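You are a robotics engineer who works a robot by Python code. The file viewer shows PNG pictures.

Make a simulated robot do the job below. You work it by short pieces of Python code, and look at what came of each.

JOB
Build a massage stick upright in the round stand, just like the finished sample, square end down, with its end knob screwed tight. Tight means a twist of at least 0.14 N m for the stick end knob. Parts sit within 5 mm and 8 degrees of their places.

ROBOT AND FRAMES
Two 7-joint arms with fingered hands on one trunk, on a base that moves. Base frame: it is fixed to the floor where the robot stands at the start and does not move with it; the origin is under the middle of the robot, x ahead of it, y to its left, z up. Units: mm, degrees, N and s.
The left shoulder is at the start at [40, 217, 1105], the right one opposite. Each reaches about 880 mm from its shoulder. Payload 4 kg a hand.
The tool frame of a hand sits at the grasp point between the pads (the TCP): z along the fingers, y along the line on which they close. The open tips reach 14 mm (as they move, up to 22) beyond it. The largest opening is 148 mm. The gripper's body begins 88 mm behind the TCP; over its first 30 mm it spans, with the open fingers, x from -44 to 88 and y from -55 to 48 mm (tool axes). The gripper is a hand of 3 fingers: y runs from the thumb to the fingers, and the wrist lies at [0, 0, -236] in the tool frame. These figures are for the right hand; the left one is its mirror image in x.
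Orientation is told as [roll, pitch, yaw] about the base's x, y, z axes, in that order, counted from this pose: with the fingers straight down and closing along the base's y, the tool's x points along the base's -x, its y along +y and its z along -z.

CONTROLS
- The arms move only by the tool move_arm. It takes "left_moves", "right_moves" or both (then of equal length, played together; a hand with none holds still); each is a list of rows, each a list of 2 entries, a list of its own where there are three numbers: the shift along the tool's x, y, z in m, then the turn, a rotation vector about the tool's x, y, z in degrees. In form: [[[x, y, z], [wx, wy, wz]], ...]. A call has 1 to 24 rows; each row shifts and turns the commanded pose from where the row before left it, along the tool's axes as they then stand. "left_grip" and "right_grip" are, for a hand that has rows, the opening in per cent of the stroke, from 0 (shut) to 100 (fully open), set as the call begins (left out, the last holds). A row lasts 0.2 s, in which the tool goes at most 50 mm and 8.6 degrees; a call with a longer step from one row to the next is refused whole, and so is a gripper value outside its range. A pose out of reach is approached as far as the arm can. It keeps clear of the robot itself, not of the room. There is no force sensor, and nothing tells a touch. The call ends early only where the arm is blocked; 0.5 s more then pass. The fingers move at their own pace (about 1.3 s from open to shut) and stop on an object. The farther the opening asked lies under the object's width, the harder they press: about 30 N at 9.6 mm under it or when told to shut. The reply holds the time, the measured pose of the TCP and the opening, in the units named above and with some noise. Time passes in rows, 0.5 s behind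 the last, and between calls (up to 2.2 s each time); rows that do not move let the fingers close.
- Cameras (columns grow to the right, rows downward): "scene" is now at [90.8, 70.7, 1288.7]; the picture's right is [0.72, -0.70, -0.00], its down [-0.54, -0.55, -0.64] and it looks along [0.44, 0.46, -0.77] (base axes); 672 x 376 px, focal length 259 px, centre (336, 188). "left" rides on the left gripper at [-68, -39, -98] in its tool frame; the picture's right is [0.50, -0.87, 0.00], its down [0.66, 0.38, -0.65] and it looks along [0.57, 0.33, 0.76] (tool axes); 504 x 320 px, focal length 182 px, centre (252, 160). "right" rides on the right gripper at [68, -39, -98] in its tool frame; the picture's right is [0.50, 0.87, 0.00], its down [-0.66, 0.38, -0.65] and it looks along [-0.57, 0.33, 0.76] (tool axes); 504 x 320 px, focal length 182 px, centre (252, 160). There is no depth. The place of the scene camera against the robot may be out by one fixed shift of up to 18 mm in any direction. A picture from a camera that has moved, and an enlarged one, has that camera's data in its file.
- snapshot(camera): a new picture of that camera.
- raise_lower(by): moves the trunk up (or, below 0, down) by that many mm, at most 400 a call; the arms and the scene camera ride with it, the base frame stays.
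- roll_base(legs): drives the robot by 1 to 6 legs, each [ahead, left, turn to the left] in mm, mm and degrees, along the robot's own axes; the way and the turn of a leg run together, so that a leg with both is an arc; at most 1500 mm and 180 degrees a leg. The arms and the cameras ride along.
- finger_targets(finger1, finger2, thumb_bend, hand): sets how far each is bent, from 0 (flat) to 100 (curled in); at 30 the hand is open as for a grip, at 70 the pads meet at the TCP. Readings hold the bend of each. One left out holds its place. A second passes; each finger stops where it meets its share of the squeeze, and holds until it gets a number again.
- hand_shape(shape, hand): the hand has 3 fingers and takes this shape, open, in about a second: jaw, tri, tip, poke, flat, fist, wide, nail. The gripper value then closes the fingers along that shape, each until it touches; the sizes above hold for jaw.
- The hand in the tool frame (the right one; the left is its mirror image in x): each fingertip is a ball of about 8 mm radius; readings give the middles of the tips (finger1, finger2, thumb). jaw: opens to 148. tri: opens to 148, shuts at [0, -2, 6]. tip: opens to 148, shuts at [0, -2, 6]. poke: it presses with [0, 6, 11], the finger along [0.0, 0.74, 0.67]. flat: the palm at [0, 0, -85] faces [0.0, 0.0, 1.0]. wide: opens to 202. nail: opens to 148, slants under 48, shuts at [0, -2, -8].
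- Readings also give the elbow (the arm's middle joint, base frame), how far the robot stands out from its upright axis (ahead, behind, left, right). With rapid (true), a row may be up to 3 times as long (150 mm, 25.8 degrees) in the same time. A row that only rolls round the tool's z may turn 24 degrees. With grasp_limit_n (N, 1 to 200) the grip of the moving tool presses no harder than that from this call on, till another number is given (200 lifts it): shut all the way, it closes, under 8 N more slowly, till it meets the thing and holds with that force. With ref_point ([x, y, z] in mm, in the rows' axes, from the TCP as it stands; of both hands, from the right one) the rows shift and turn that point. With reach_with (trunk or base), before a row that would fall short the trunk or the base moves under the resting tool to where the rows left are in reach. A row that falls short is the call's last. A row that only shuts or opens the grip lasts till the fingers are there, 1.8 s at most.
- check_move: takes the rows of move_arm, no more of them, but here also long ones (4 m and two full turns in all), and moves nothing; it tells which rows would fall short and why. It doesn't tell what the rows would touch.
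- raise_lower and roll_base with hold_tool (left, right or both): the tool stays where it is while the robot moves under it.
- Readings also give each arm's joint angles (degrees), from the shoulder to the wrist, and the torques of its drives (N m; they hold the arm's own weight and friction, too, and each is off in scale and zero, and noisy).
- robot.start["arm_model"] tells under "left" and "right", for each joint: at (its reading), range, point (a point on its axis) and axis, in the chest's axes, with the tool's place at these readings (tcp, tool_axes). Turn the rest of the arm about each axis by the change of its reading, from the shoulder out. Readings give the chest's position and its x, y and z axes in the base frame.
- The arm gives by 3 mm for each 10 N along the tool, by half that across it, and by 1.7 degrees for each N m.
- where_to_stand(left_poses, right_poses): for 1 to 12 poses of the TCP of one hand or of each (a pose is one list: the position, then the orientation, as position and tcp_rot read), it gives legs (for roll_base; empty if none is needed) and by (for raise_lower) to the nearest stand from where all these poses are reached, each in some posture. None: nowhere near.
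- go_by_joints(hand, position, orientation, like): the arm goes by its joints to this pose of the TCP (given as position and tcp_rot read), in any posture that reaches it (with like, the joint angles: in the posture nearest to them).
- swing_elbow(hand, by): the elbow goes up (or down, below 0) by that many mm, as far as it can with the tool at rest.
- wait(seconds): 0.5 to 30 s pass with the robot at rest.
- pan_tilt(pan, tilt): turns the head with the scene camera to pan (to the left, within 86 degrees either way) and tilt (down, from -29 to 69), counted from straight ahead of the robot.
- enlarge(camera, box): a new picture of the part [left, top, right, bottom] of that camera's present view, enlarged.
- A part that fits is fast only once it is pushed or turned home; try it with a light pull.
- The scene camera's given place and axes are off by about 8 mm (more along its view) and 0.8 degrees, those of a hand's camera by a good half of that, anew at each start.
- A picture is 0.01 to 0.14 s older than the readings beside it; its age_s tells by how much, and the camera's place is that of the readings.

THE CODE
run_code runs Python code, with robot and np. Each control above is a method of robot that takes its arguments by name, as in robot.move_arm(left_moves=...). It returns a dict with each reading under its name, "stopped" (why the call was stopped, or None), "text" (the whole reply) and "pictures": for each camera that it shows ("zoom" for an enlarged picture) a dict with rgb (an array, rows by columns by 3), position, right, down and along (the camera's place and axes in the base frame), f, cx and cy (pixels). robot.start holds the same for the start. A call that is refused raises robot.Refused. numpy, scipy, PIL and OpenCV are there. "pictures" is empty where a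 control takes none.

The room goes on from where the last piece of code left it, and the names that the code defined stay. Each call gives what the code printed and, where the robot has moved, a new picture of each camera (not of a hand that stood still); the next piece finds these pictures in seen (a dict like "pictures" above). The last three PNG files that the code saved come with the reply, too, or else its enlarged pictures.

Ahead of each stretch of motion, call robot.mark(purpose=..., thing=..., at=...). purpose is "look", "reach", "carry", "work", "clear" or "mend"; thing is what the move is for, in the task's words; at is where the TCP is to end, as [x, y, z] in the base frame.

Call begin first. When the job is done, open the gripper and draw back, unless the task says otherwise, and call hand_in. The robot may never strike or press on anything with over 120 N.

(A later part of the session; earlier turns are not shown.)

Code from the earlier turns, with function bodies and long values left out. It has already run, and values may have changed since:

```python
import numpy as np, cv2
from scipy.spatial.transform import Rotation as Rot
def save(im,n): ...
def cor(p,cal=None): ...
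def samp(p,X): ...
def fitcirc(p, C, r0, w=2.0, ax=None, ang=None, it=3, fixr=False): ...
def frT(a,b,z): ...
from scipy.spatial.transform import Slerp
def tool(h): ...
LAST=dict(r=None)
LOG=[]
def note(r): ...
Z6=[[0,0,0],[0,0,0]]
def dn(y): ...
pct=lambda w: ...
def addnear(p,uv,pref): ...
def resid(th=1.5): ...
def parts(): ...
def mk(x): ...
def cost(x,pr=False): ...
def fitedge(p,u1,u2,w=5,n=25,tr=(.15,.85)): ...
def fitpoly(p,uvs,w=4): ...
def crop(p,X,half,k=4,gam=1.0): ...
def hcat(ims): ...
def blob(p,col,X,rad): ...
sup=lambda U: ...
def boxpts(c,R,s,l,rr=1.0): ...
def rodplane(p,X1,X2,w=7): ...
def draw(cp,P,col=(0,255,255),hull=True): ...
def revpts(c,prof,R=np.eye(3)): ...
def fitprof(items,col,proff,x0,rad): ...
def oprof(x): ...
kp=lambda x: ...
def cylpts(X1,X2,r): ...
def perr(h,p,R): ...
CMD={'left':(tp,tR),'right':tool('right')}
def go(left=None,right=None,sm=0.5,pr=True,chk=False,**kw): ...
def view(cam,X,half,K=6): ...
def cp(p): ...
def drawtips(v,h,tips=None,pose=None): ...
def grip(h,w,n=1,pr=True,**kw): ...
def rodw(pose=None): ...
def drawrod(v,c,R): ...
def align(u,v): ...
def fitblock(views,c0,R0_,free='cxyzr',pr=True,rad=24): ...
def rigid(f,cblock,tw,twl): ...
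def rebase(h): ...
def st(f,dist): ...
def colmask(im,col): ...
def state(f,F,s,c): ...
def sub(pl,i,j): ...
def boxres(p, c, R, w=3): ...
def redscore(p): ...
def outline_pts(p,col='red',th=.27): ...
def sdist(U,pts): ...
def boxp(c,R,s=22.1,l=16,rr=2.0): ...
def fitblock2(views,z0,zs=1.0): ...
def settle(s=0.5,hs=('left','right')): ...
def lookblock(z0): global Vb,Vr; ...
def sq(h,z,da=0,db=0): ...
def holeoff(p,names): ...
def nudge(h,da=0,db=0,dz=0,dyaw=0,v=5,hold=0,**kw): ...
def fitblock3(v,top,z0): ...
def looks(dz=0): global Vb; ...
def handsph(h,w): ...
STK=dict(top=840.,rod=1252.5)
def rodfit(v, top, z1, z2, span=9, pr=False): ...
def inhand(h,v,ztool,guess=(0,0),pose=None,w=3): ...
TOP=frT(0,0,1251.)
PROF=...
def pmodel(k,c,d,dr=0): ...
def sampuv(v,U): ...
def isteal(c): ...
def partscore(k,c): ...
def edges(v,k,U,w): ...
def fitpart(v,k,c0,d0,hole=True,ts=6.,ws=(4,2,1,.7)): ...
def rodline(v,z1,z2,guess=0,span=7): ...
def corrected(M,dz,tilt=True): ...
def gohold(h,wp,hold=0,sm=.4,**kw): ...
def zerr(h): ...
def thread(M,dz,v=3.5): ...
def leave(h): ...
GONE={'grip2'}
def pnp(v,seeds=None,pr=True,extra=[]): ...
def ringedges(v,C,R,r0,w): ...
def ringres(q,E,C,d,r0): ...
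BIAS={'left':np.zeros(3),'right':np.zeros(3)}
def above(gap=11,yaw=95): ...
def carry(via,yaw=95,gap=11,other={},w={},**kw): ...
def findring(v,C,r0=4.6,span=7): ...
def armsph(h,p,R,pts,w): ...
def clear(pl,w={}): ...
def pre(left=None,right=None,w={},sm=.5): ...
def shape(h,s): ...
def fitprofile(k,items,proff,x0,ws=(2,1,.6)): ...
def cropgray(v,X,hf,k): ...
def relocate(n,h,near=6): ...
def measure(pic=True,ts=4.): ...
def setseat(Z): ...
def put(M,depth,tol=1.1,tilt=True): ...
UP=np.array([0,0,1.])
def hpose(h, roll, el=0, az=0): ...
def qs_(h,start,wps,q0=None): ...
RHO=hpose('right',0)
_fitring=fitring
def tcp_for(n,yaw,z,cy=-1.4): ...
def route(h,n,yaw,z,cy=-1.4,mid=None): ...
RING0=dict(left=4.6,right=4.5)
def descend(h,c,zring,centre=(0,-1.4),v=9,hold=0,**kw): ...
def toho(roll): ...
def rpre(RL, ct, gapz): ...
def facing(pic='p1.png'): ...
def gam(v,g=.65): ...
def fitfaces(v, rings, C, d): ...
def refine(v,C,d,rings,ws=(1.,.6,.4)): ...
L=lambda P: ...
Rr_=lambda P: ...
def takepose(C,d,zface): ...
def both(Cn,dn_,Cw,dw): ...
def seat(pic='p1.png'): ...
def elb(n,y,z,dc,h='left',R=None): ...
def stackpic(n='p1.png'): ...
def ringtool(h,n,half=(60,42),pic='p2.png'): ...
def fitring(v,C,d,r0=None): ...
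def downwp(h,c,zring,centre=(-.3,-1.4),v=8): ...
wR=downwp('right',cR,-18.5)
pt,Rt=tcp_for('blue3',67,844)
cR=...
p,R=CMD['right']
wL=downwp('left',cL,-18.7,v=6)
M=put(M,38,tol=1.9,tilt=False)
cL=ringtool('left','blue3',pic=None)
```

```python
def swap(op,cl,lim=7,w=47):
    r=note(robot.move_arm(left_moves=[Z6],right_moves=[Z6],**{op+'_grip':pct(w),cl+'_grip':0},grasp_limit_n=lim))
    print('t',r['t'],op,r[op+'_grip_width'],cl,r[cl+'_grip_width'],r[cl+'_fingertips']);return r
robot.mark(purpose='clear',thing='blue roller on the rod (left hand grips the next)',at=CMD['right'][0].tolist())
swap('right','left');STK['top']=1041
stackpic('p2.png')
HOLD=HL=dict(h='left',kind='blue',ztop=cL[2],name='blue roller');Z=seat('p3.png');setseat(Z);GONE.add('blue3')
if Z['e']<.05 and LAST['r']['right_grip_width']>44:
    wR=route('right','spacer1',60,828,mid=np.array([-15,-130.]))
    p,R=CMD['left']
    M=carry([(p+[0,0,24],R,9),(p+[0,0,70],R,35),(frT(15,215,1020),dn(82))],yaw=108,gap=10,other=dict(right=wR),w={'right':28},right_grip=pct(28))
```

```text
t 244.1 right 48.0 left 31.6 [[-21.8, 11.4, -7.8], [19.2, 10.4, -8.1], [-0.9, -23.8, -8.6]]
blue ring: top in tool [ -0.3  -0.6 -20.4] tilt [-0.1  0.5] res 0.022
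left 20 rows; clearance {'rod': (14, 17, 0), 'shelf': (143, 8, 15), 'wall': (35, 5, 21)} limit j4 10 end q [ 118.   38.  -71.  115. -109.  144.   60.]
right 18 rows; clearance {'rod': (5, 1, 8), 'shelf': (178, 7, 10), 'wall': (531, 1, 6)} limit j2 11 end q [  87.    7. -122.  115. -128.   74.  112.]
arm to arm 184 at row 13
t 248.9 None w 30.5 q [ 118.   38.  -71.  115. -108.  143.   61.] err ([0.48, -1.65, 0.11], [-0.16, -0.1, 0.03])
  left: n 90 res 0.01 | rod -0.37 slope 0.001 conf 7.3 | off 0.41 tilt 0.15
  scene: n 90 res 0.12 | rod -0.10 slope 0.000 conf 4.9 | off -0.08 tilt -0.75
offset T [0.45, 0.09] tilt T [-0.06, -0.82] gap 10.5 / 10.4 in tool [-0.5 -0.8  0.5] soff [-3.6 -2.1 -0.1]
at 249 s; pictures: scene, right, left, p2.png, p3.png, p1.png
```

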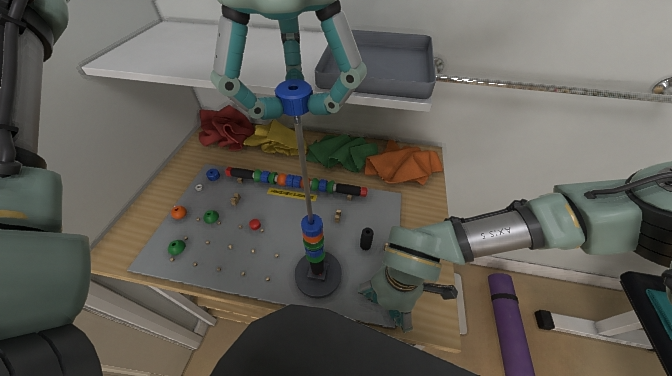

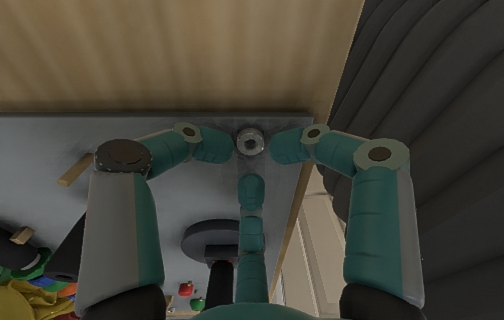

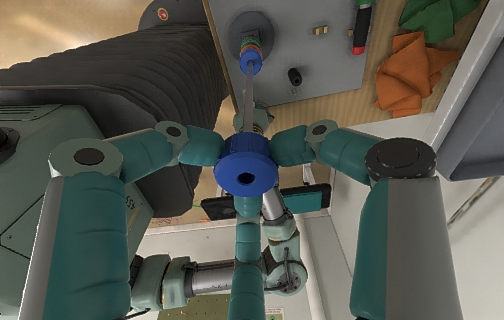

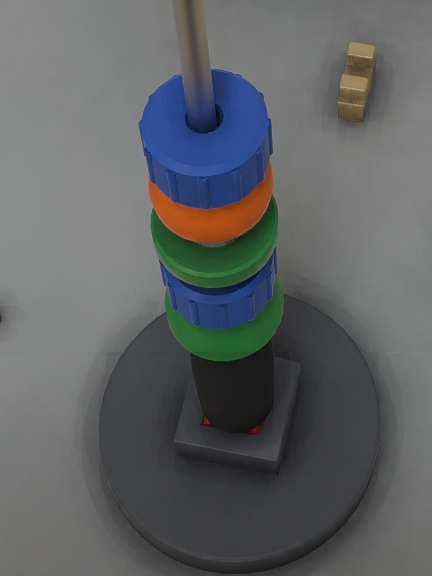

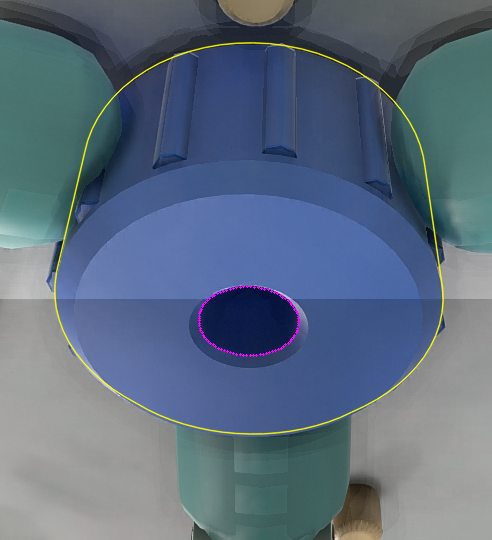

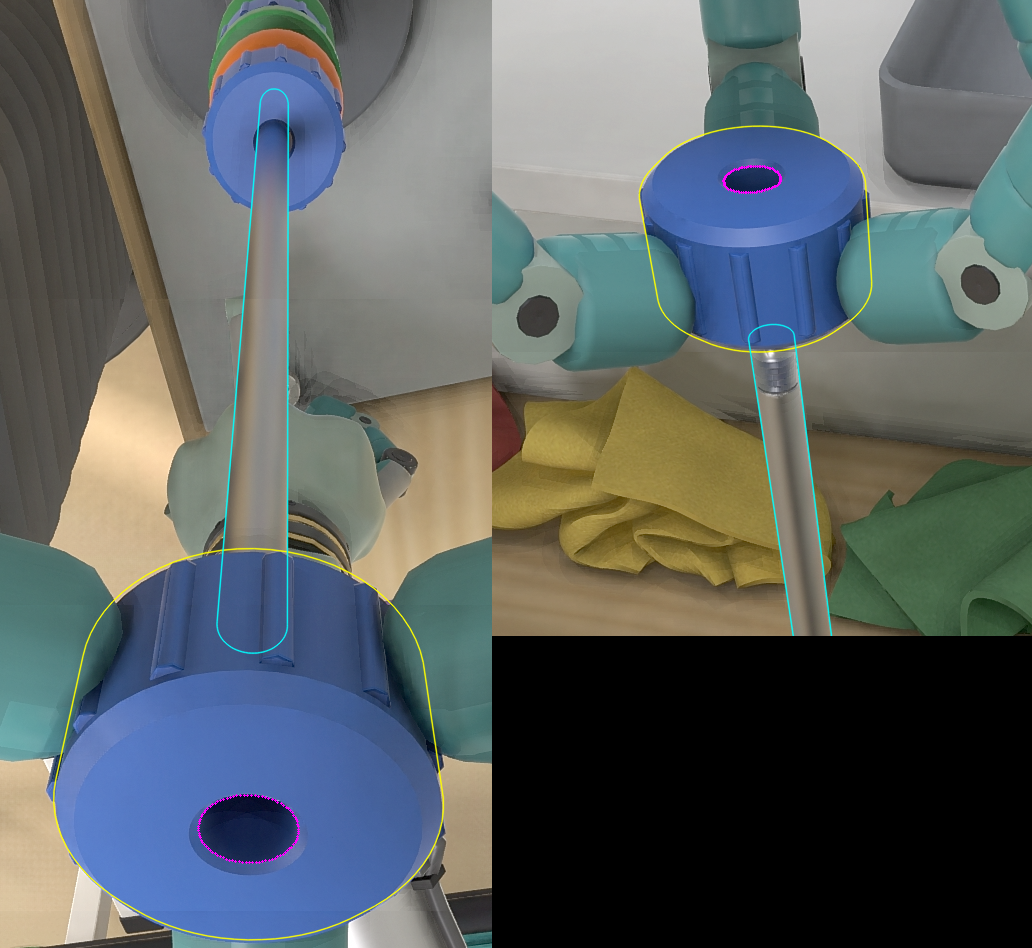

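```python
M=put(M,38,tol=1.9,tilt=False)
def threaded(h):
    # the rod's tip must show above the part, in the scene camera
    v=view('scene',TOP,(20,20));print('tip colour',samp(cor(v),(TOP-[0,0,.3])[None,None,:]).ravel())
threaded('left')
```

```text
t 251.3 None w 30.5 err ([1.38, -2.35, 1.46], [-0.18, -0.15, -0.06]) tq [12.4, -2.02, 4.92, -2.67, -0.02, 0.03, -0.03]
load dz 1.4 [[-20.2, 12.2, -8.0], [19.2, 10.4, -8.1], [-0.5, -22.9, -9.8]]
tip colour [85.2 91.7 89.2]
at 251 s; pictures: scene, left, p2.png
```

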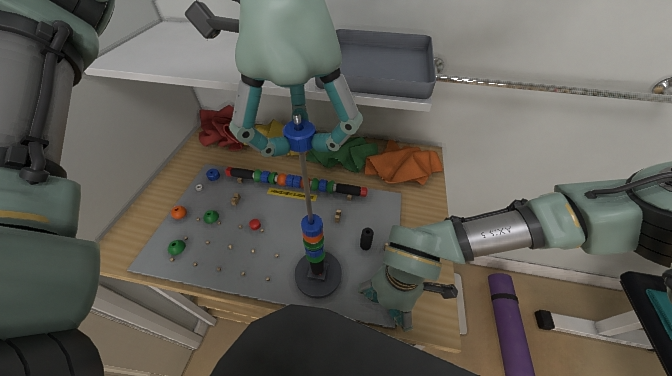

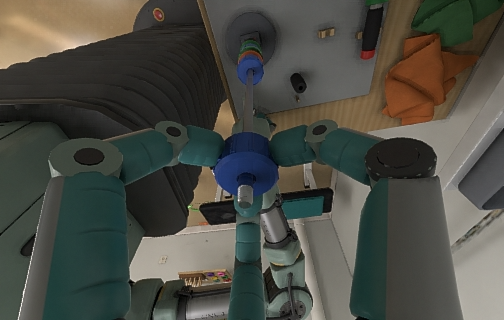

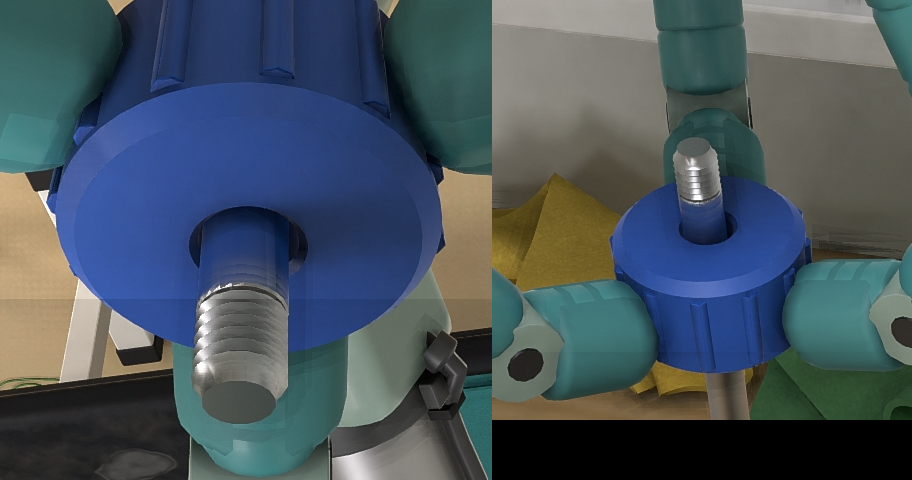

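```python
wL=route('left','orange2',88,851,mid=np.array([35,170.]))
wL=wL[:-2]+[(frT(80,370,990),wL[-1][1]),(wL[-1][0]+[0,0,50],wL[-1][1]),wL[-1]]
if pre(wL,None,w={'left':47}):
    robot.mark(purpose='clear',thing='blue roller',at=wL[0][0].tolist())
    grip('left',47,2,pr=False);STK['top']=1063
    stackpic('p1.png')
    robot.mark(purpose='reach',thing='orange ball',at=(wL[-1][0]-[0,0,35]).tolist())
    r=go(left=wL)
    cL=ringtool('left','orange2',pic='p2.png')
```

```text
left 20 rows; clearance {'rod': (16, 1, 0), 'shelf': (89, 14, 15), 'wall': (40, 14, 21)} limit j6 17 end q [  94.   85. -123.   89. -109.   72.   -7.]
arm to arm 151 at row 0
t 256.9 stopped None chest z 1235.9
  left T [ 88.1 411.4 849.3] rot [0.1, -0.1, 106.6] w 47.7 q [  89.   85. -117.   90. -110.   72.   -6.] elbowT [-159.4  448.9 1220.7]
     tips [[-27.0, 16.3, -7.9], [27.6, 16.0, -8.1], [-0.5, -31.4, -8.0]] tq [6.56, 0.58, 5.96, -0.3, 0.01, -0.12, 0.02]
   left err ([0.25, -1.99, -0.53], [0.05, 0.18, 0.33])
orange2 ring in tool [-3.6 -1.5 12.5] T [ 89.8 415.6 838. ] res 0.021 tilt [-0.2 -0.6]
at 257 s; pictures: scene, left, p1.png, p2.png
```

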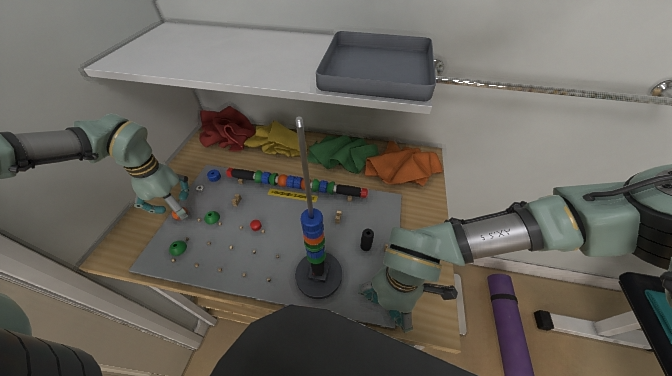

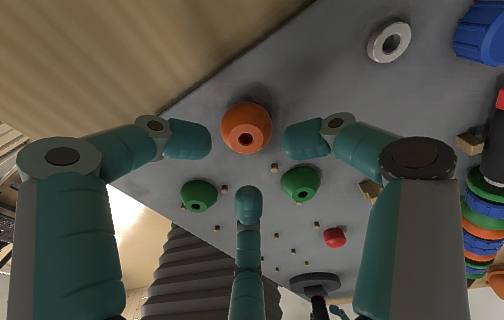

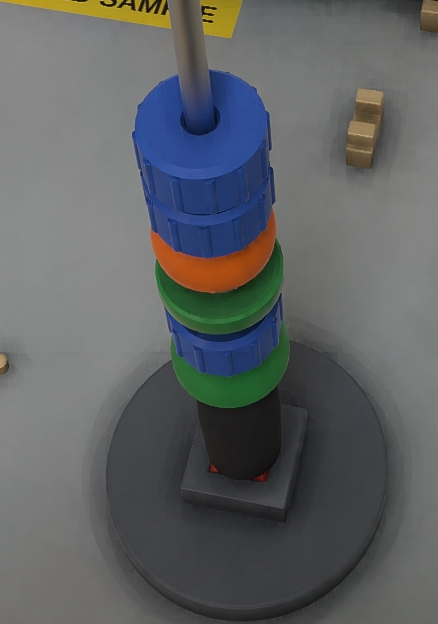

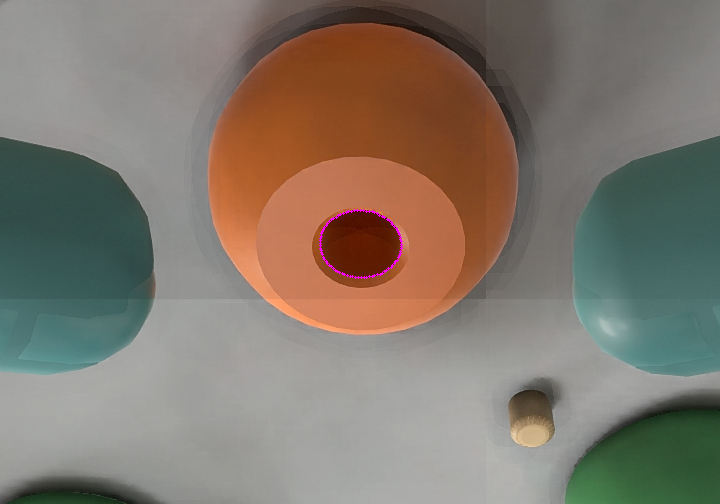

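```python
r=gohold('left',downwp('left',cL,-22.3,v=10))
cL=ringtool('left','orange2',pic=None)
if np.hypot(cL[0],cL[1]+1.4)<3 and abs(cL[2]+22.6)<1.8:
    grip('left',0,1,grasp_limit_n=6.5,pr=False)
    HOLD=HL=dict(h='left',kind='orange',ztop=cL[2],name='orange ball');Z=seat('p3.png');setseat(Z);GONE.add('orange2');print(LAST['r']['left_grip_width'],LAST['r']['left_fingertips'])
    if Z['e']<.05 and np.hypot(*Z['dt'][:2])<.12:
        p,R=CMD['left']
        M=carry([(p+[0,0,24],R,9),(p+[0,0,70],R,35),(frT(65,310,1010),dn(95))],yaw=108,gap=10)
```

```text
t 258.7 None w 47.7 err ([-0.51, -0.73, -1.85], [0.14, 0.16, 0.22]) tq [7.23, 1.96, 5.31, -0.77, 0.03, -0.12, 0.04]
orange2 ring in tool [ -0.5  -1.7 -22.2] T [ 89.4 417.  836.6] res 0.016 tilt [ 0.1 -0.4]
orange ring: top in tool [  0.1  -1.8 -23.8] tilt [ 0.5 -0.9] res 0.016
33.5 [[-19.4, 12.4, -8.4], [19.5, 11.3, -9.5], [0.5, -25.6, -9.5]]
left 22 rows; clearance {'rod': (17, 19, 0), 'shelf': (99, 4, 14), 'wall': (32, 7, 21)} limit j4 20 end q [ 121.   39.  -74.  116. -105.  138.   63.]
arm to arm 193 at row 21
t 265.6 None w 32.9 q [ 125.   40.  -79.  116. -100.  133.   65.] err ([-0.08, -2.32, 0.08], [-0.29, 0.05, 0.27])
  left: n 90 res 0.01 | rod 0.86 slope 0.002 conf 8.1 | off -0.48 tilt 0.60
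  scene: n 90 res 0.17 | rod -0.00 slope 0.000 conf 4.9 | off 0.03 tilt 0.30
offset T [-0.53, -0.18] tilt T [0.74, 0.61] gap 10.1 / 10.6 in tool [-0.3 -2.2  3.5] soff [-5.3 -1.8  0.5]
at 266 s; pictures: scene, left, p3.png, p1.png
```

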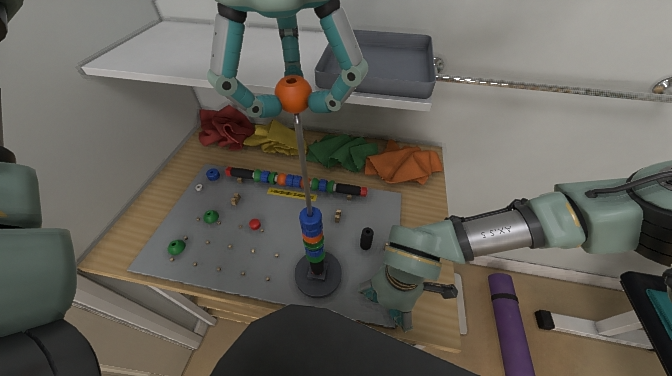

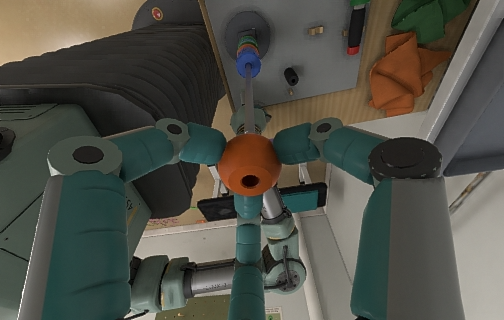

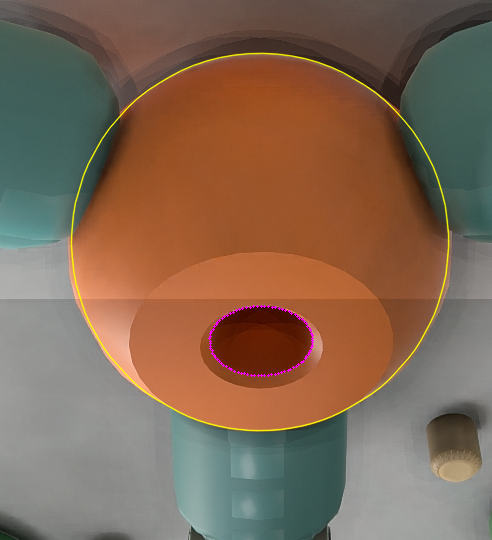

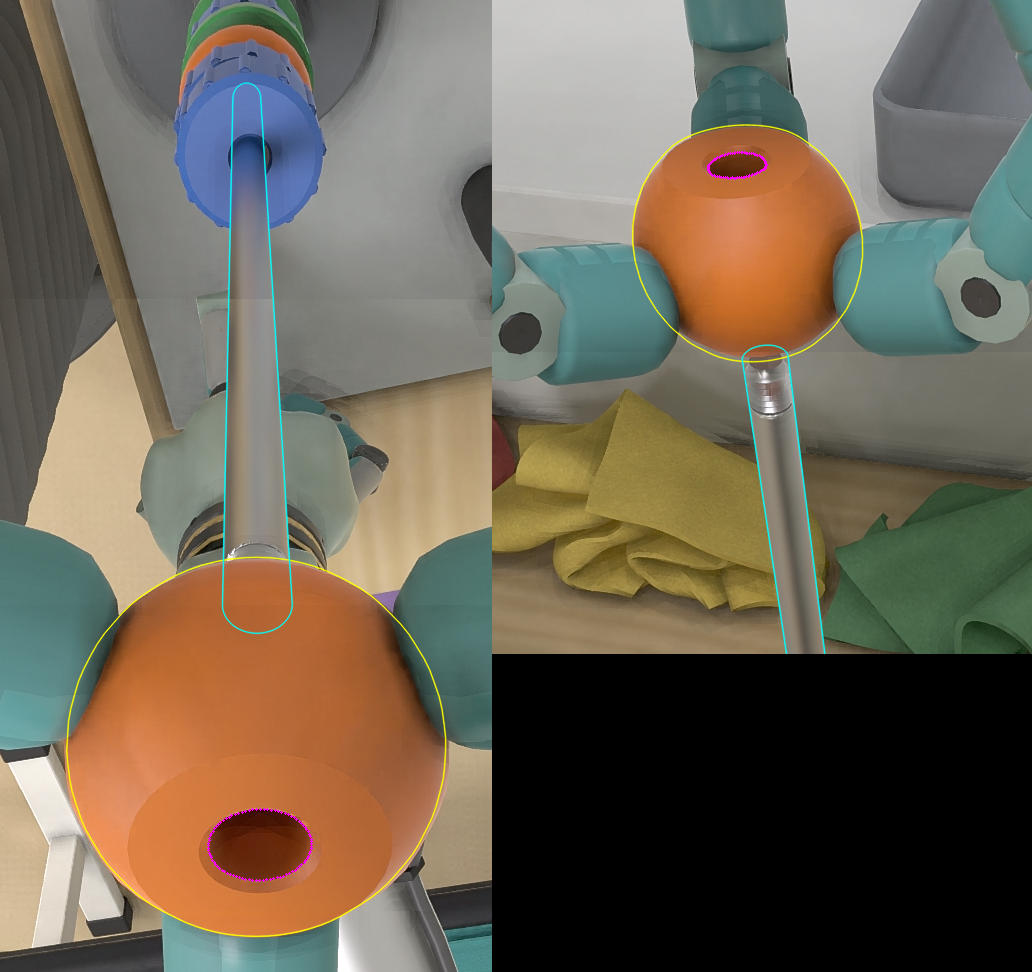

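```python
M=put(M,42,tol=1.9,tilt=False)
for r in LOG:
    for h in('left','right'):
        if r.get(h+'_shape')=='nail' and r[h+'_grip_width']<40 and (r[h+'_grip_width']<29.5 or (r['t']<190)) and r['t']<222: print(r['t'],h,r[h+'_grip_width'],round(r[h+'_position'][2],1),r[h+'_fingertips'],r[h+'_bend'])
cR=ringtool('right','spacer1',pic='p3.png')
```

```text
t 268.1 None w 32.8 err ([0.14, -1.41, 0.86], [-0.19, 0.01, 0.24]) tq [11.86, -1.8, 5.17, -2.52, -0.09, -0.1, 0.04]
load dz 0.8 [[-19.9, 10.6, -8.2], [20.4, 11.1, -9.2], [0.2, -24.3, -9.2]]
113.8 left 26.7 829.9 [[-19.2, 11.4, -7.9], [19.1, 10.9, -8.6], [-0.1, -21.8, -7.7]] [68.0, 68.0, 55.0]
116.3 left 26.7 813.1 [[-19.2, 11.4, -7.9], [19.1, 10.9, -8.6], [-0.1, -21.8, -7.7]] [68.0, 68.0, 55.0]
117.3 left 26.8 808.9 [[-19.2, 11.4, -7.9], [19.1, 10.9, -8.6], [-0.1, -21.8, -7.7]] [68.0, 68.0, 55.0]
118.4 left 28.4 809.1 [[-19.2, 11.4, -7.9], [19.1, 10.9, -8.6], [-0.1, -21.8, -7.7]] [67.0, 68.0, 56.0]
119.5 left 17.8 807.8 [[-13.8, 8.0, -9.0], [12.9, 7.2, -9.5], [-0.1, -16.4, -8.7]] [72.0, 72.0, 58.0]
121.1 left 16.0 838.7 [[-12.4, 6.6, -9.3], [13.0, 7.3, -7.4], [-0.1, -16.4, -8.7]] [72.0, 71.0, 59.0]
124.9 left 16.5 1258.8 [[-12.4, 6.6, -9.3], [12.7, 6.9, -8.9], [-0.1, -16.4, -8.7]] [72.0, 72.0, 59.0]
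125.9 left 16.5 1252.2 [[-12.4, 6.6, -9.3], [12.7, 6.9, -8.9], [-0.1, -16.4, -8.7]] [72.0, 72.0, 59.0]
127.1 left 16.5 1252.4 [[-12.4, 6.6, -9.3], [12.7, 6.9, -8.9], [-0.1, -16.4, -8.7]] [72.0, 72.0, 59.0]
129.0 left 16.5 1224.6 [[-14.3, 6.7, -8.6], [12.7, 6.9, -8.9], [-0.1, -16.4, -8.7]] [72.0, 72.0, 59.0]
147.7 right 35.2 808.6 [[22.4, 11.8, -9.2], [-21.2, 12.2, -8.8], [-0.1, -26.8, -8.9]] [66.0, 67.0, 53.0]
149.4 right 34.9 832.4 [[22.4, 11.8, -9.2], [-21.1, 9.8, -8.5], [-0.1, -26.8, -8.9]] [66.0, 66.0, 53.0]
153.4 right 34.7 1256.7 [[22.4, 11.8, -9.2], [-21.2, 11.7, -9.0], [-0.1, -26.8, -8.9]] [66.0, 67.0, 53.0]
154.4 right 34.7 1252.1 [[22.4, 11.8, -9.2], [-21.2, 11.7, -9.0], [-0.1, -26.8, -8.9]] [66.0, 67.0, 53.0]
155.3 right 34.7 1253.4 [[22.4, 11.8, -9.2], [-21.2, 11.7, -9.0], [-0.1, -26.8, -8.9]] [66.0, 67.0, 53.0]
157.4 right 34.9 1212.2 [[22.4, 11.8, -9.2], [-21.4, 11.4, -8.5], [-0.1, -26.8, -8.9]] [66.0, 67.0, 53.0]
179.6 left 36.1 809.1 [[-23.3, 14.0, -7.9], [21.3, 13.1, -7.9], [0.1, -25.4, -8.4]] [64.0, 65.0, 55.0]
185.4 left 31.9 1359.2 [[-20.4, 11.5, -8.0], [19.4, 11.0, -9.0], [0.4, -23.9, -7.8]] [67.0, 67.0, 55.0]
187.3 left 31.9 1358.8 [[-20.3, 12.0, -9.0], [19.4, 11.0, -9.0], [0.4, -23.9, -7.8]] [67.0, 67.0, 55.0]
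188.3 left 31.9 1358.8 [[-20.3, 12.0, -9.0], [19.4, 11.0, -9.0], [0.4, -23.9, -7.8]] [67.0, 67.0, 55.0]
189.4 left 31.2 1359.0 [[-21.1, 9.6, -8.8], [19.9, 10.7, -7.8], [0.4, -23.9, -7.8]] [67.0, 67.0, 55.0]
189.4 right 35.3 1362.4 [[21.5, 12.5, -8.0], [-22.0, 13.3, -9.1], [0.7, -25.2, -7.2]] [66.0, 65.0, 53.0]
204.9 right 27.8 823.6 [[17.3, 10.2, -7.2], [-19.4, 11.3, -8.1], [0.6, -22.0, -8.3]] [68.0, 68.0, 56.0]
206.2 right 27.8 808.6 [[17.3, 10.2, -7.2], [-19.4, 11.3, -8.1], [0.6, -22.0, -8.3]] [68.0, 68.0, 56.0]
207.0 right 28.2 808.3 [[18.4, 11.4, -7.7], [-19.4, 11.3, -8.1], [0.6, -22.0, -8.3]] [68.0, 68.0, 56.0]
208.3 right 18.2 806.4 [[13.2, 8.2, -9.3], [-13.4, 6.7, -9.8], [-0.2, -15.9, -8.7]] [72.0, 72.0, 59.0]
212.8 right 17.2 1255.6 [[13.2, 8.2, -9.3], [-12.6, 8.4, -8.7], [-0.2, -15.9, -8.7]] [72.0, 72.0, 59.0]
215.0 right 13.7 1222.9 [[8.6, 4.6, -12.4], [-8.8, 5.1, -11.2], [0.6, -13.1, -10.0]] [75.0, 74.0, 60.0]
spacer1 ring in tool [ 1.4 -1.3  8. ] T [ -35.9 -165.8  819.6] res 0.025 tilt [0.2 0.2]
at 268 s; pictures: scene, left, p2.png, p3.png
```

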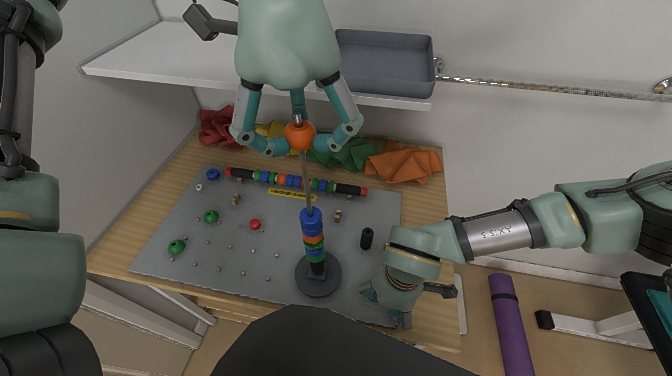

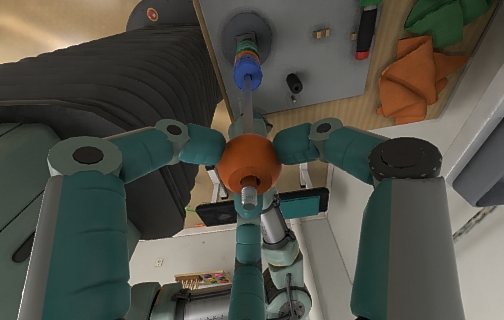

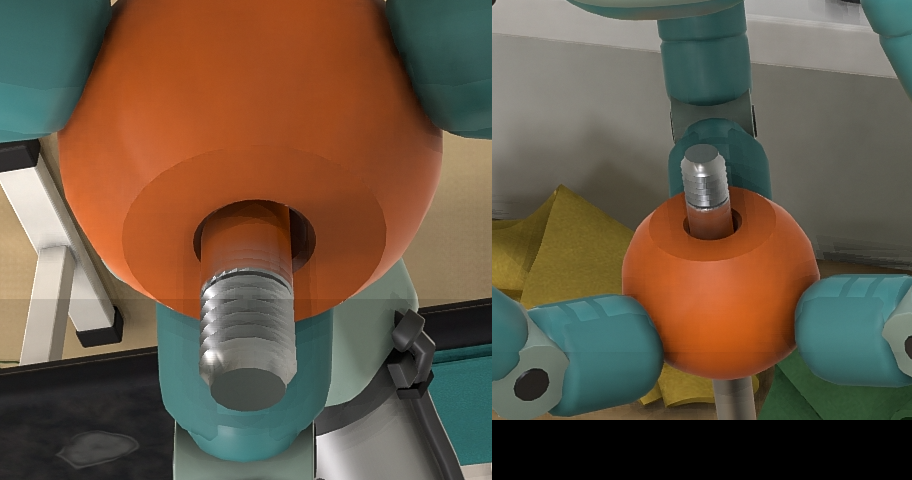

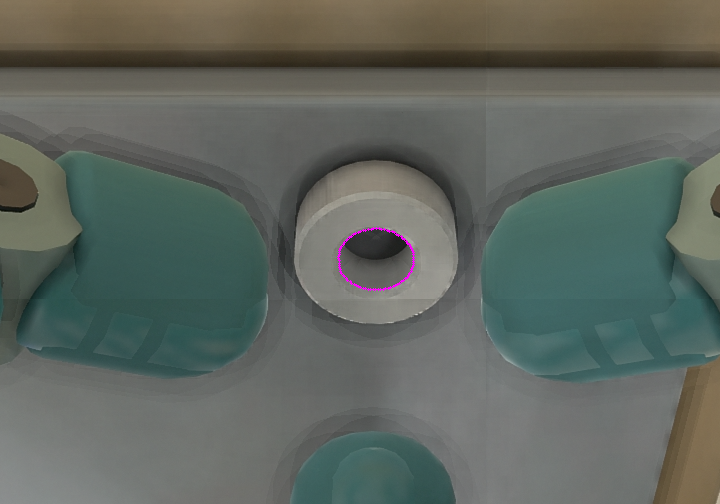

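```python
wL=route('left','green3',149,838,mid=np.array([40,150.]))
wL=wL[:-2]+[(frT(88,295,990),wL[-1][1]),(wL[-1][0]+[0,0,50],wL[-1][1]),wL[-1]]
wR=downwp('right',cR,-11.3,centre=(-.2,-1.2),v=3)
if pre(wL,wR,w={'left':47}):
    robot.mark(purpose='clear',thing='orange ball',at=wL[0][0].tolist())
    grip('left',47,2,pr=False);STK['top']=1091
    stackpic('p1.png')
    robot.mark(purpose='reach',thing='spacer (right hand), green cone (left hand)',at=wR[-1][0].tolist())
    r=go(left=wL,right=wR)
    cL=ringtool('left','green3',pic='p2.png');cR=ringtool('right','spacer1',pic='p3.png')
```

```text
left 19 rows; clearance {'rod': (16, 2, 0), 'shelf': (90, 16, 14), 'wall': (54, 13, 21)} limit j4 21 end q [  84.   79. -114.   99. -116.   72.   72.]
right 11 rows; clearance {'rod': (77, 0, 6), 'shelf': (218, 0, 17), 'wall': (677, 0, 6)} limit j3 25 end q [  84.    7. -122.  113. -131.   74.  111.]
arm to arm 150 at row 0
t 274.0 stopped None chest z 1234.2
  left T [ 96.4 323.1 838. ] rot [0.1, -0.2, 167.4] w 48.3 q [  83.   79. -112.  100. -118.   72.   74.] elbowT [-123.7  431.2 1215.3]
     tips [[-26.3, 15.2, -7.8], [27.4, 15.7, -7.0], [0.1, -32.1, -8.6]] tq [8.99, 2.32, 6.04, 0.39, -0.09, 0.11, 0.0]
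  right T [ -36.6 -164.7  808.2] rot [0.1, 0.0, 78.2] w 27.9 q [  84.    7. -122.  114. -131.   74.  111.] elbowT [ -16.1 -412.8 1179.9]
     tips [[18.2, 10.8, -8.7], [-20.1, 10.5, -8.1], [-0.4, -21.7, -7.5]] tq [18.62, -1.77, 5.0, 2.54, 0.08, -0.04, 0.04]
   left err ([-1.16, -2.52, -1.4], [0.2, 0.1, 0.02])
   right err ([1.77, 0.45, -0.7], [0.1, 0.04, -0.1])
green3 ring in tool [-0.7 -6.3  7.5] T [ 98.6 328.8 829.1] res 0.024 tilt [ 0.6 -0.2]
spacer1 ring in tool [  0.4  -0.9 -10.4] T [ -34.2 -166.9  818.4] res 0.021 tilt [-0.2  0.5]
at 274 s; pictures: scene, right, left, p1.png, p2.png, p3.png
```

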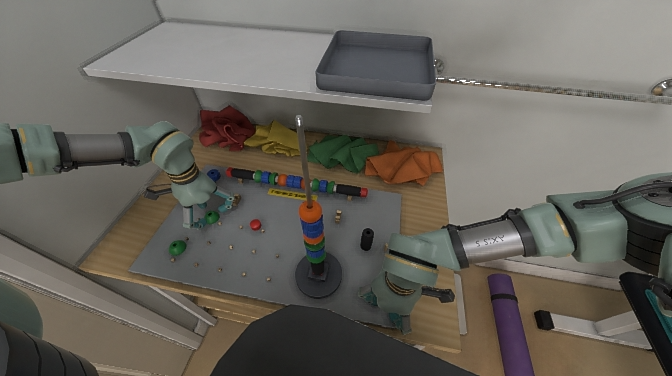

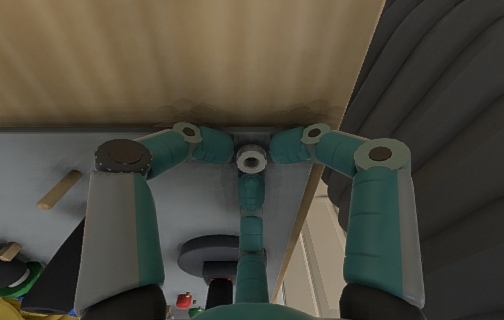

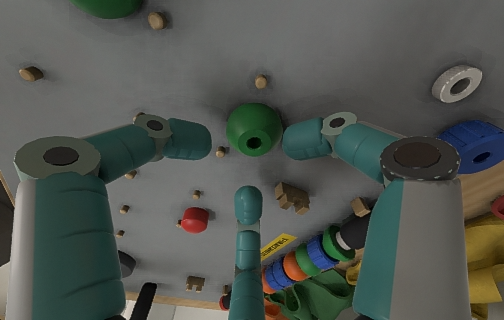

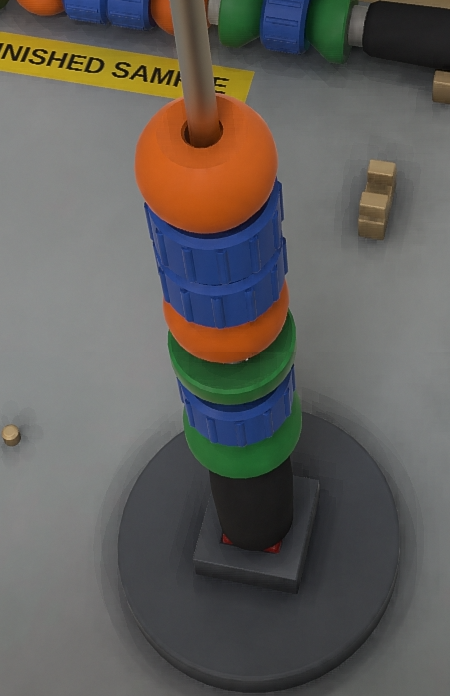

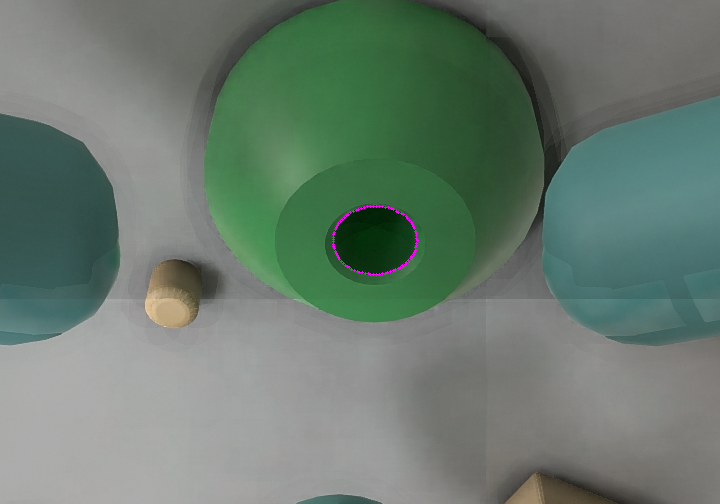

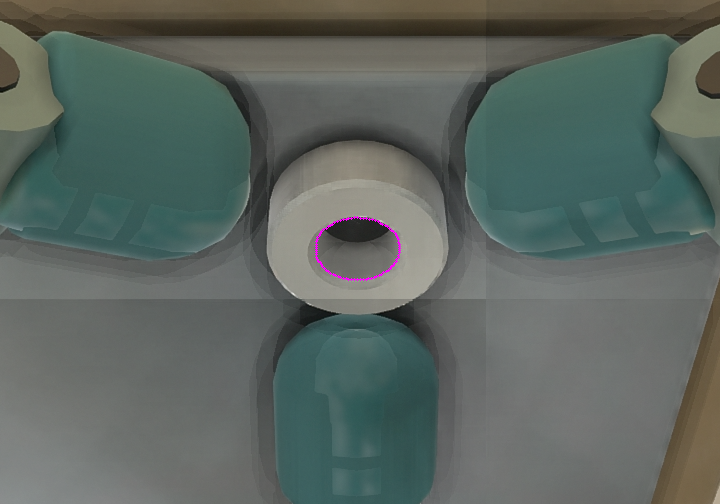

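```python
grip('right',0,1,grasp_limit_n=5.5)
HOLD=HR=dict(h='right',kind='spacer',ztop=-11,name='spacer');Z=seat('p3.png');setseat(Z);GONE.add('spacer1')
if Z['e']<.05 and np.hypot(*Z['dt'][:2])<.08 and Z['ct'][2]<-10:
    p,R=CMD['right'];wL=downwp('left',cL,-21.3,centre=(-.3,-1.4),v=4)
    M=carry([(p+[0,0,2.5],R,1.3),(p+[0,0,24],R,8),(p+[0,0,80],R,35),(frT(-20,-140,1000),dn(75))],yaw=108,gap=8,other=dict(left=wL))
```

```text
t 274.9 stopped None chest z 1234.2
  right T [ -36.5 -164.7  809.7] rot [0.1, -0.1, 78.2] w 16.0 q [  84.    7. -122.  114. -131.   74.  111.] elbowT [ -16.1 -412.8 1179.9]
     tips [[13.1, 7.7, -7.9], [-13.8, 8.3, -8.1], [-0.4, -16.0, -7.9]] tq [18.53, -1.03, 4.37, 2.24, 0.03, 0.17, -0.01]
   err ([1.14, 0.39, -0.45], [0.14, 0.05, -0.06]) bend [71.0, 71.0, 59.0]
spacer ring: top in tool [ -0.7  -0.4 -10.1] tilt [-0.4  0.3] res 0.019
left 12 rows; clearance {'rod': (266, 0, 2), 'shelf': (96, 0, 14), 'wall': (64, 0, 21)} limit j3 34 end q [  79.   76. -113.   95. -115.   66.   73.]
right 21 rows; clearance {'rod': (8, 20, 8), 'shelf': (177, 13, 10), 'wall': (533, 20, 6)} limit j2 11 end q [133. -12. -93.  75. -81. 109.  22.]
arm to arm 315 at row 20
t 279.7 None w 17.0 q [133. -12. -92.  75. -82. 110.  22.] err ([2.69, 0.45, -0.83], [-0.16, 0.18, -0.03])
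  right: n 87 res 0.02 | rod -1.09 slope 0.001 conf 8.0 | off -1.06 tilt -4.93
  scene: n 76 res 0.29 | rod -0.10 slope 0.000 conf 5.5 | off 0.02 tilt 1.63
offset T [1.12, 0.44] tilt T [3.86, 3.19] gap 8.5 / 8.8 in tool [-0.4 -1.3 -4.1] soff [-5.9 -3.5  0.3]
at 280 s; pictures: scene, right, left, p3.png, p1.png
```

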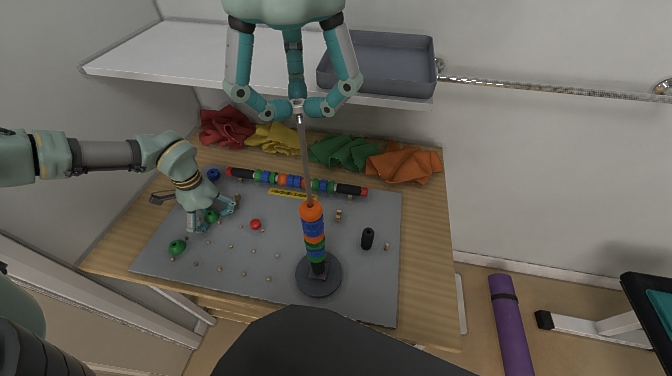

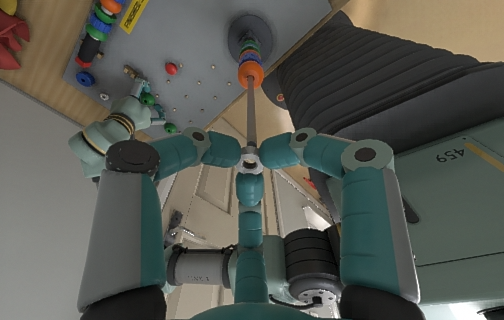

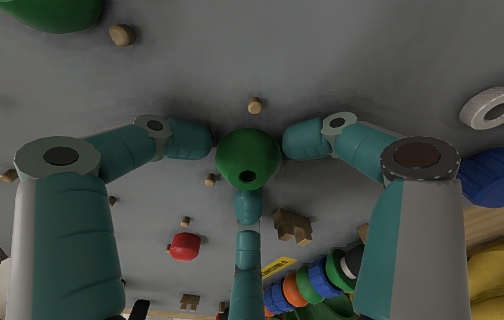

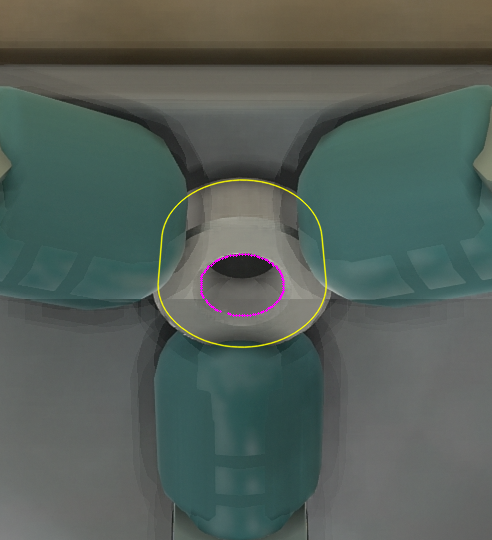

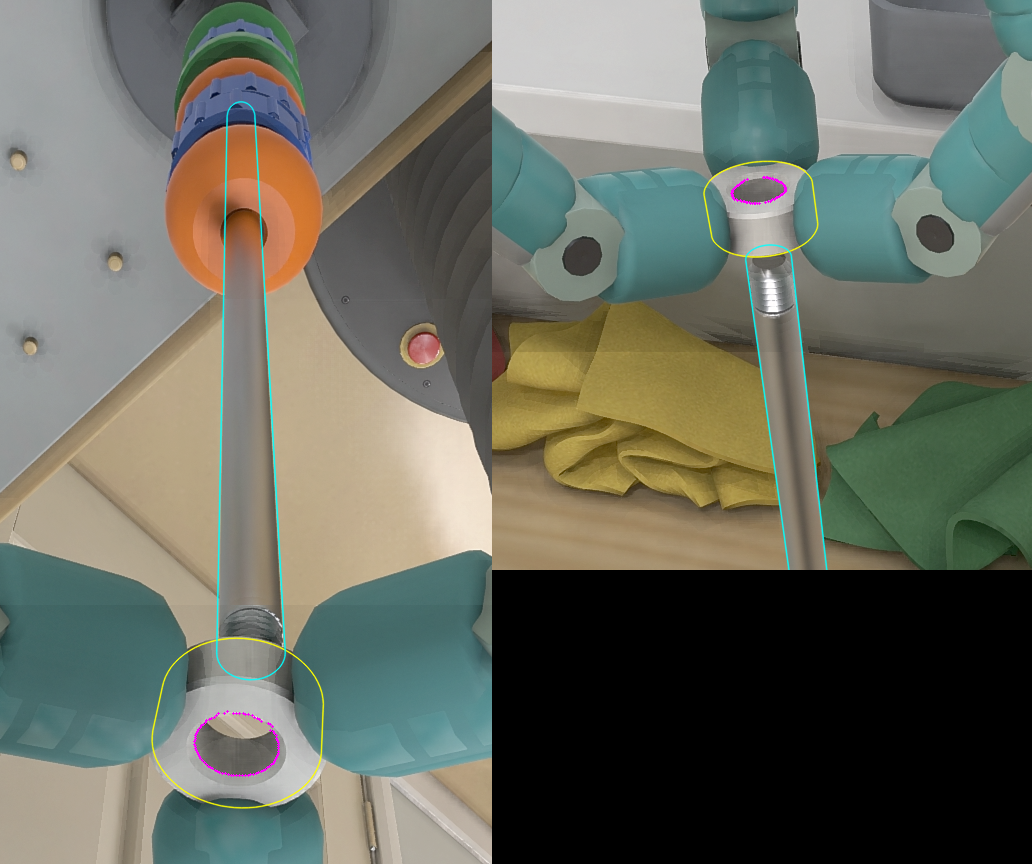

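```python
def slide(M,depth,tilt=True):
    h=HOLD['h'];robot.mark(purpose='work',thing=HOLD['name']+' onto the rod',at=(M['p']-M['off']-[0,0,M['gap']+depth]).tolist())
    e0=zerr(h);p1,R1=corrected(M,0,tilt);g=M['gap']
    r=gohold(h,[(p1-[0,0,max(g-4,.5)],R1,3,2.5),(p1-[0,0,g+5],R1,3.5),(p1-[0,0,g+depth],R1,12)]);print('load dz',round(zerr(h)-e0,1),r[h+'_fingertips'])
    p,R=tool(h);c=p+R@HOLD['c']+[0,0,PROF[HOLD['kind']][-1][1]];save(hcat([view(h,c,(41,40)),view('scene',c,(35,35))]),'p2.png')
BIAS['right']=BIAS['right']-M['off']*.5
slide(M,20)
cL=ringtool('left','green3',pic=None)
```

```text
t 281.7 None w 16.3 err ([2.87, -0.12, -1.74], [0.12, 0.08, 0.01]) tq [16.31, 6.27, 5.37, -4.35, -0.04, -0.15, 0.06]
load dz -0.9 [[13.2, 6.7, -9.1], [-14.0, 6.7, -9.5], [0.8, -16.3, -8.5]]
green3 ring in tool [ -0.4  -1.5 -20.2] T [ 97.5 328.8 830.4] res 0.018 tilt [ 0.4 -0.2]
at 282 s; pictures: scene, right, p2.png
```

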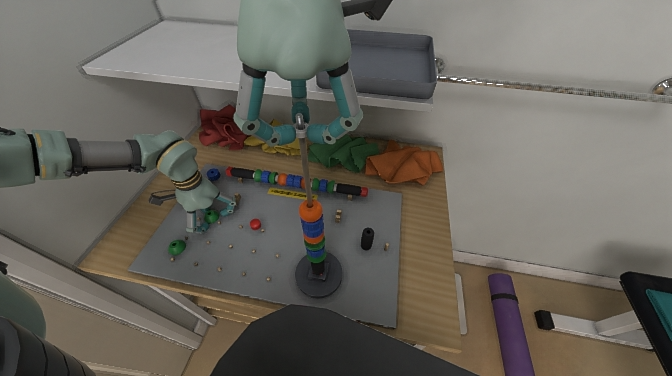

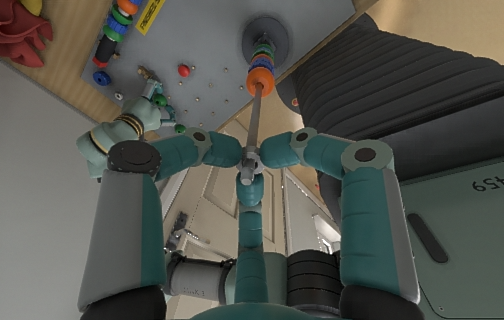

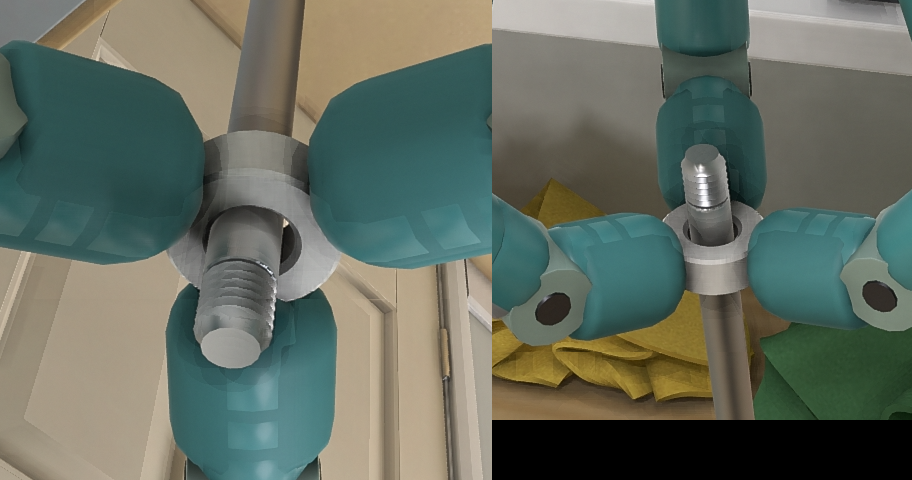

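```python
SB=(frT(60,-150,1360),RHO)
wR=leave('right')+[(frT(20,-70,1325),Slerp([0,1],Rot.from_matrix([CMD['right'][1],RHO]))(.35).as_matrix()),SB]
if pre(None,wR,w={'right':47}):
    robot.mark(purpose='clear',thing='spacer',at=SB[0].tolist())
    p,R=CMD['left'];r=go(left=[(p-[0,0,1.2],R,5)],right=[(*CMD['right'],5)],right_grip=pct(47),sm=.3,pr=False);STK['top']=1099
    print(r['right_grip_width'],r['left_fingertips'],perr('left',*CMD['left']),r['left_joint torques']);cL=ringtool('left','green3',pic=None)
    stackpic('p2.png')
    if r['right_grip_width']>40 and cL[2]<-20.6:
        r=go(left=[(*CMD['left'],5)],right=wR,left_grip=0,grasp_limit_n=7)
        HOLD=HL=dict(h='left',kind='green',ztop=cL[2],name='green cone');Z=seat('p3.png');setseat(Z)
```

```text
right 16 rows; clearance {'rod': (13, 0, 8), 'shelf': (160, 15, 15), 'wall': (519, 1, 6)} limit j2 14 end q [ 80.  33. -50. 104. -56.  55.  38.]
arm to arm 309 at row 0
47.9 [[-27.5, 15.5, -7.9], [27.4, 15.7, -7.0], [0.1, -32.1, -8.6]] ([-0.52, -1.79, 0.54], [0.1, 0.04, 0.12]) [7.96, 2.64, 5.55, -0.13, -0.02, -0.11, -0.04]
green3 ring in tool [ -0.   -2.1 -21. ] T [ 99.9 330.  829.6] res 0.016 tilt [ 0.4 -0.3]
t 286.9 stopped None chest z 1230.8
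  left T [ 97.3 326.5 808.7] rot [0.1, -0.2, 167.4] w 34.9 q [  79.   77. -113.   97. -116.   67.   74.] elbowT [-113.9  426.3 1197.3]
     tips [[-20.4, 12.0, -9.2], [22.4, 11.9, -9.0], [-0.3, -25.0, -9.2]] tq [9.08, 3.22, 5.66, 0.48, -0.07, 0.03, -0.01]
  right T [  63.  -148.3 1357.3] rot [93.8, -89.7, 14.6] w 48.1 q [ 80.  33. -50. 104. -56.  55.  38.] elbowT [ -91.5 -557.8 1199.3]
     tips [[27.4, 15.5, -8.8], [-27.6, 16.5, -8.1], [-0.3, -32.1, -8.0]] tq [20.76, 0.21, 6.22, 0.57, 0.46, -0.54, -0.03]
   left err ([-0.25, -1.61, 0.01], [0.12, 0.04, 0.14])
   right err ([2.02, 2.05, -2.82], [0.07, 0.23, -0.04])
green ring: top in tool [  1.6  -0.1 -21.7] tilt [ 0.2 -0.2] res 0.016
at 287 s; pictures: scene, right, left, p2.png, p3.png
```

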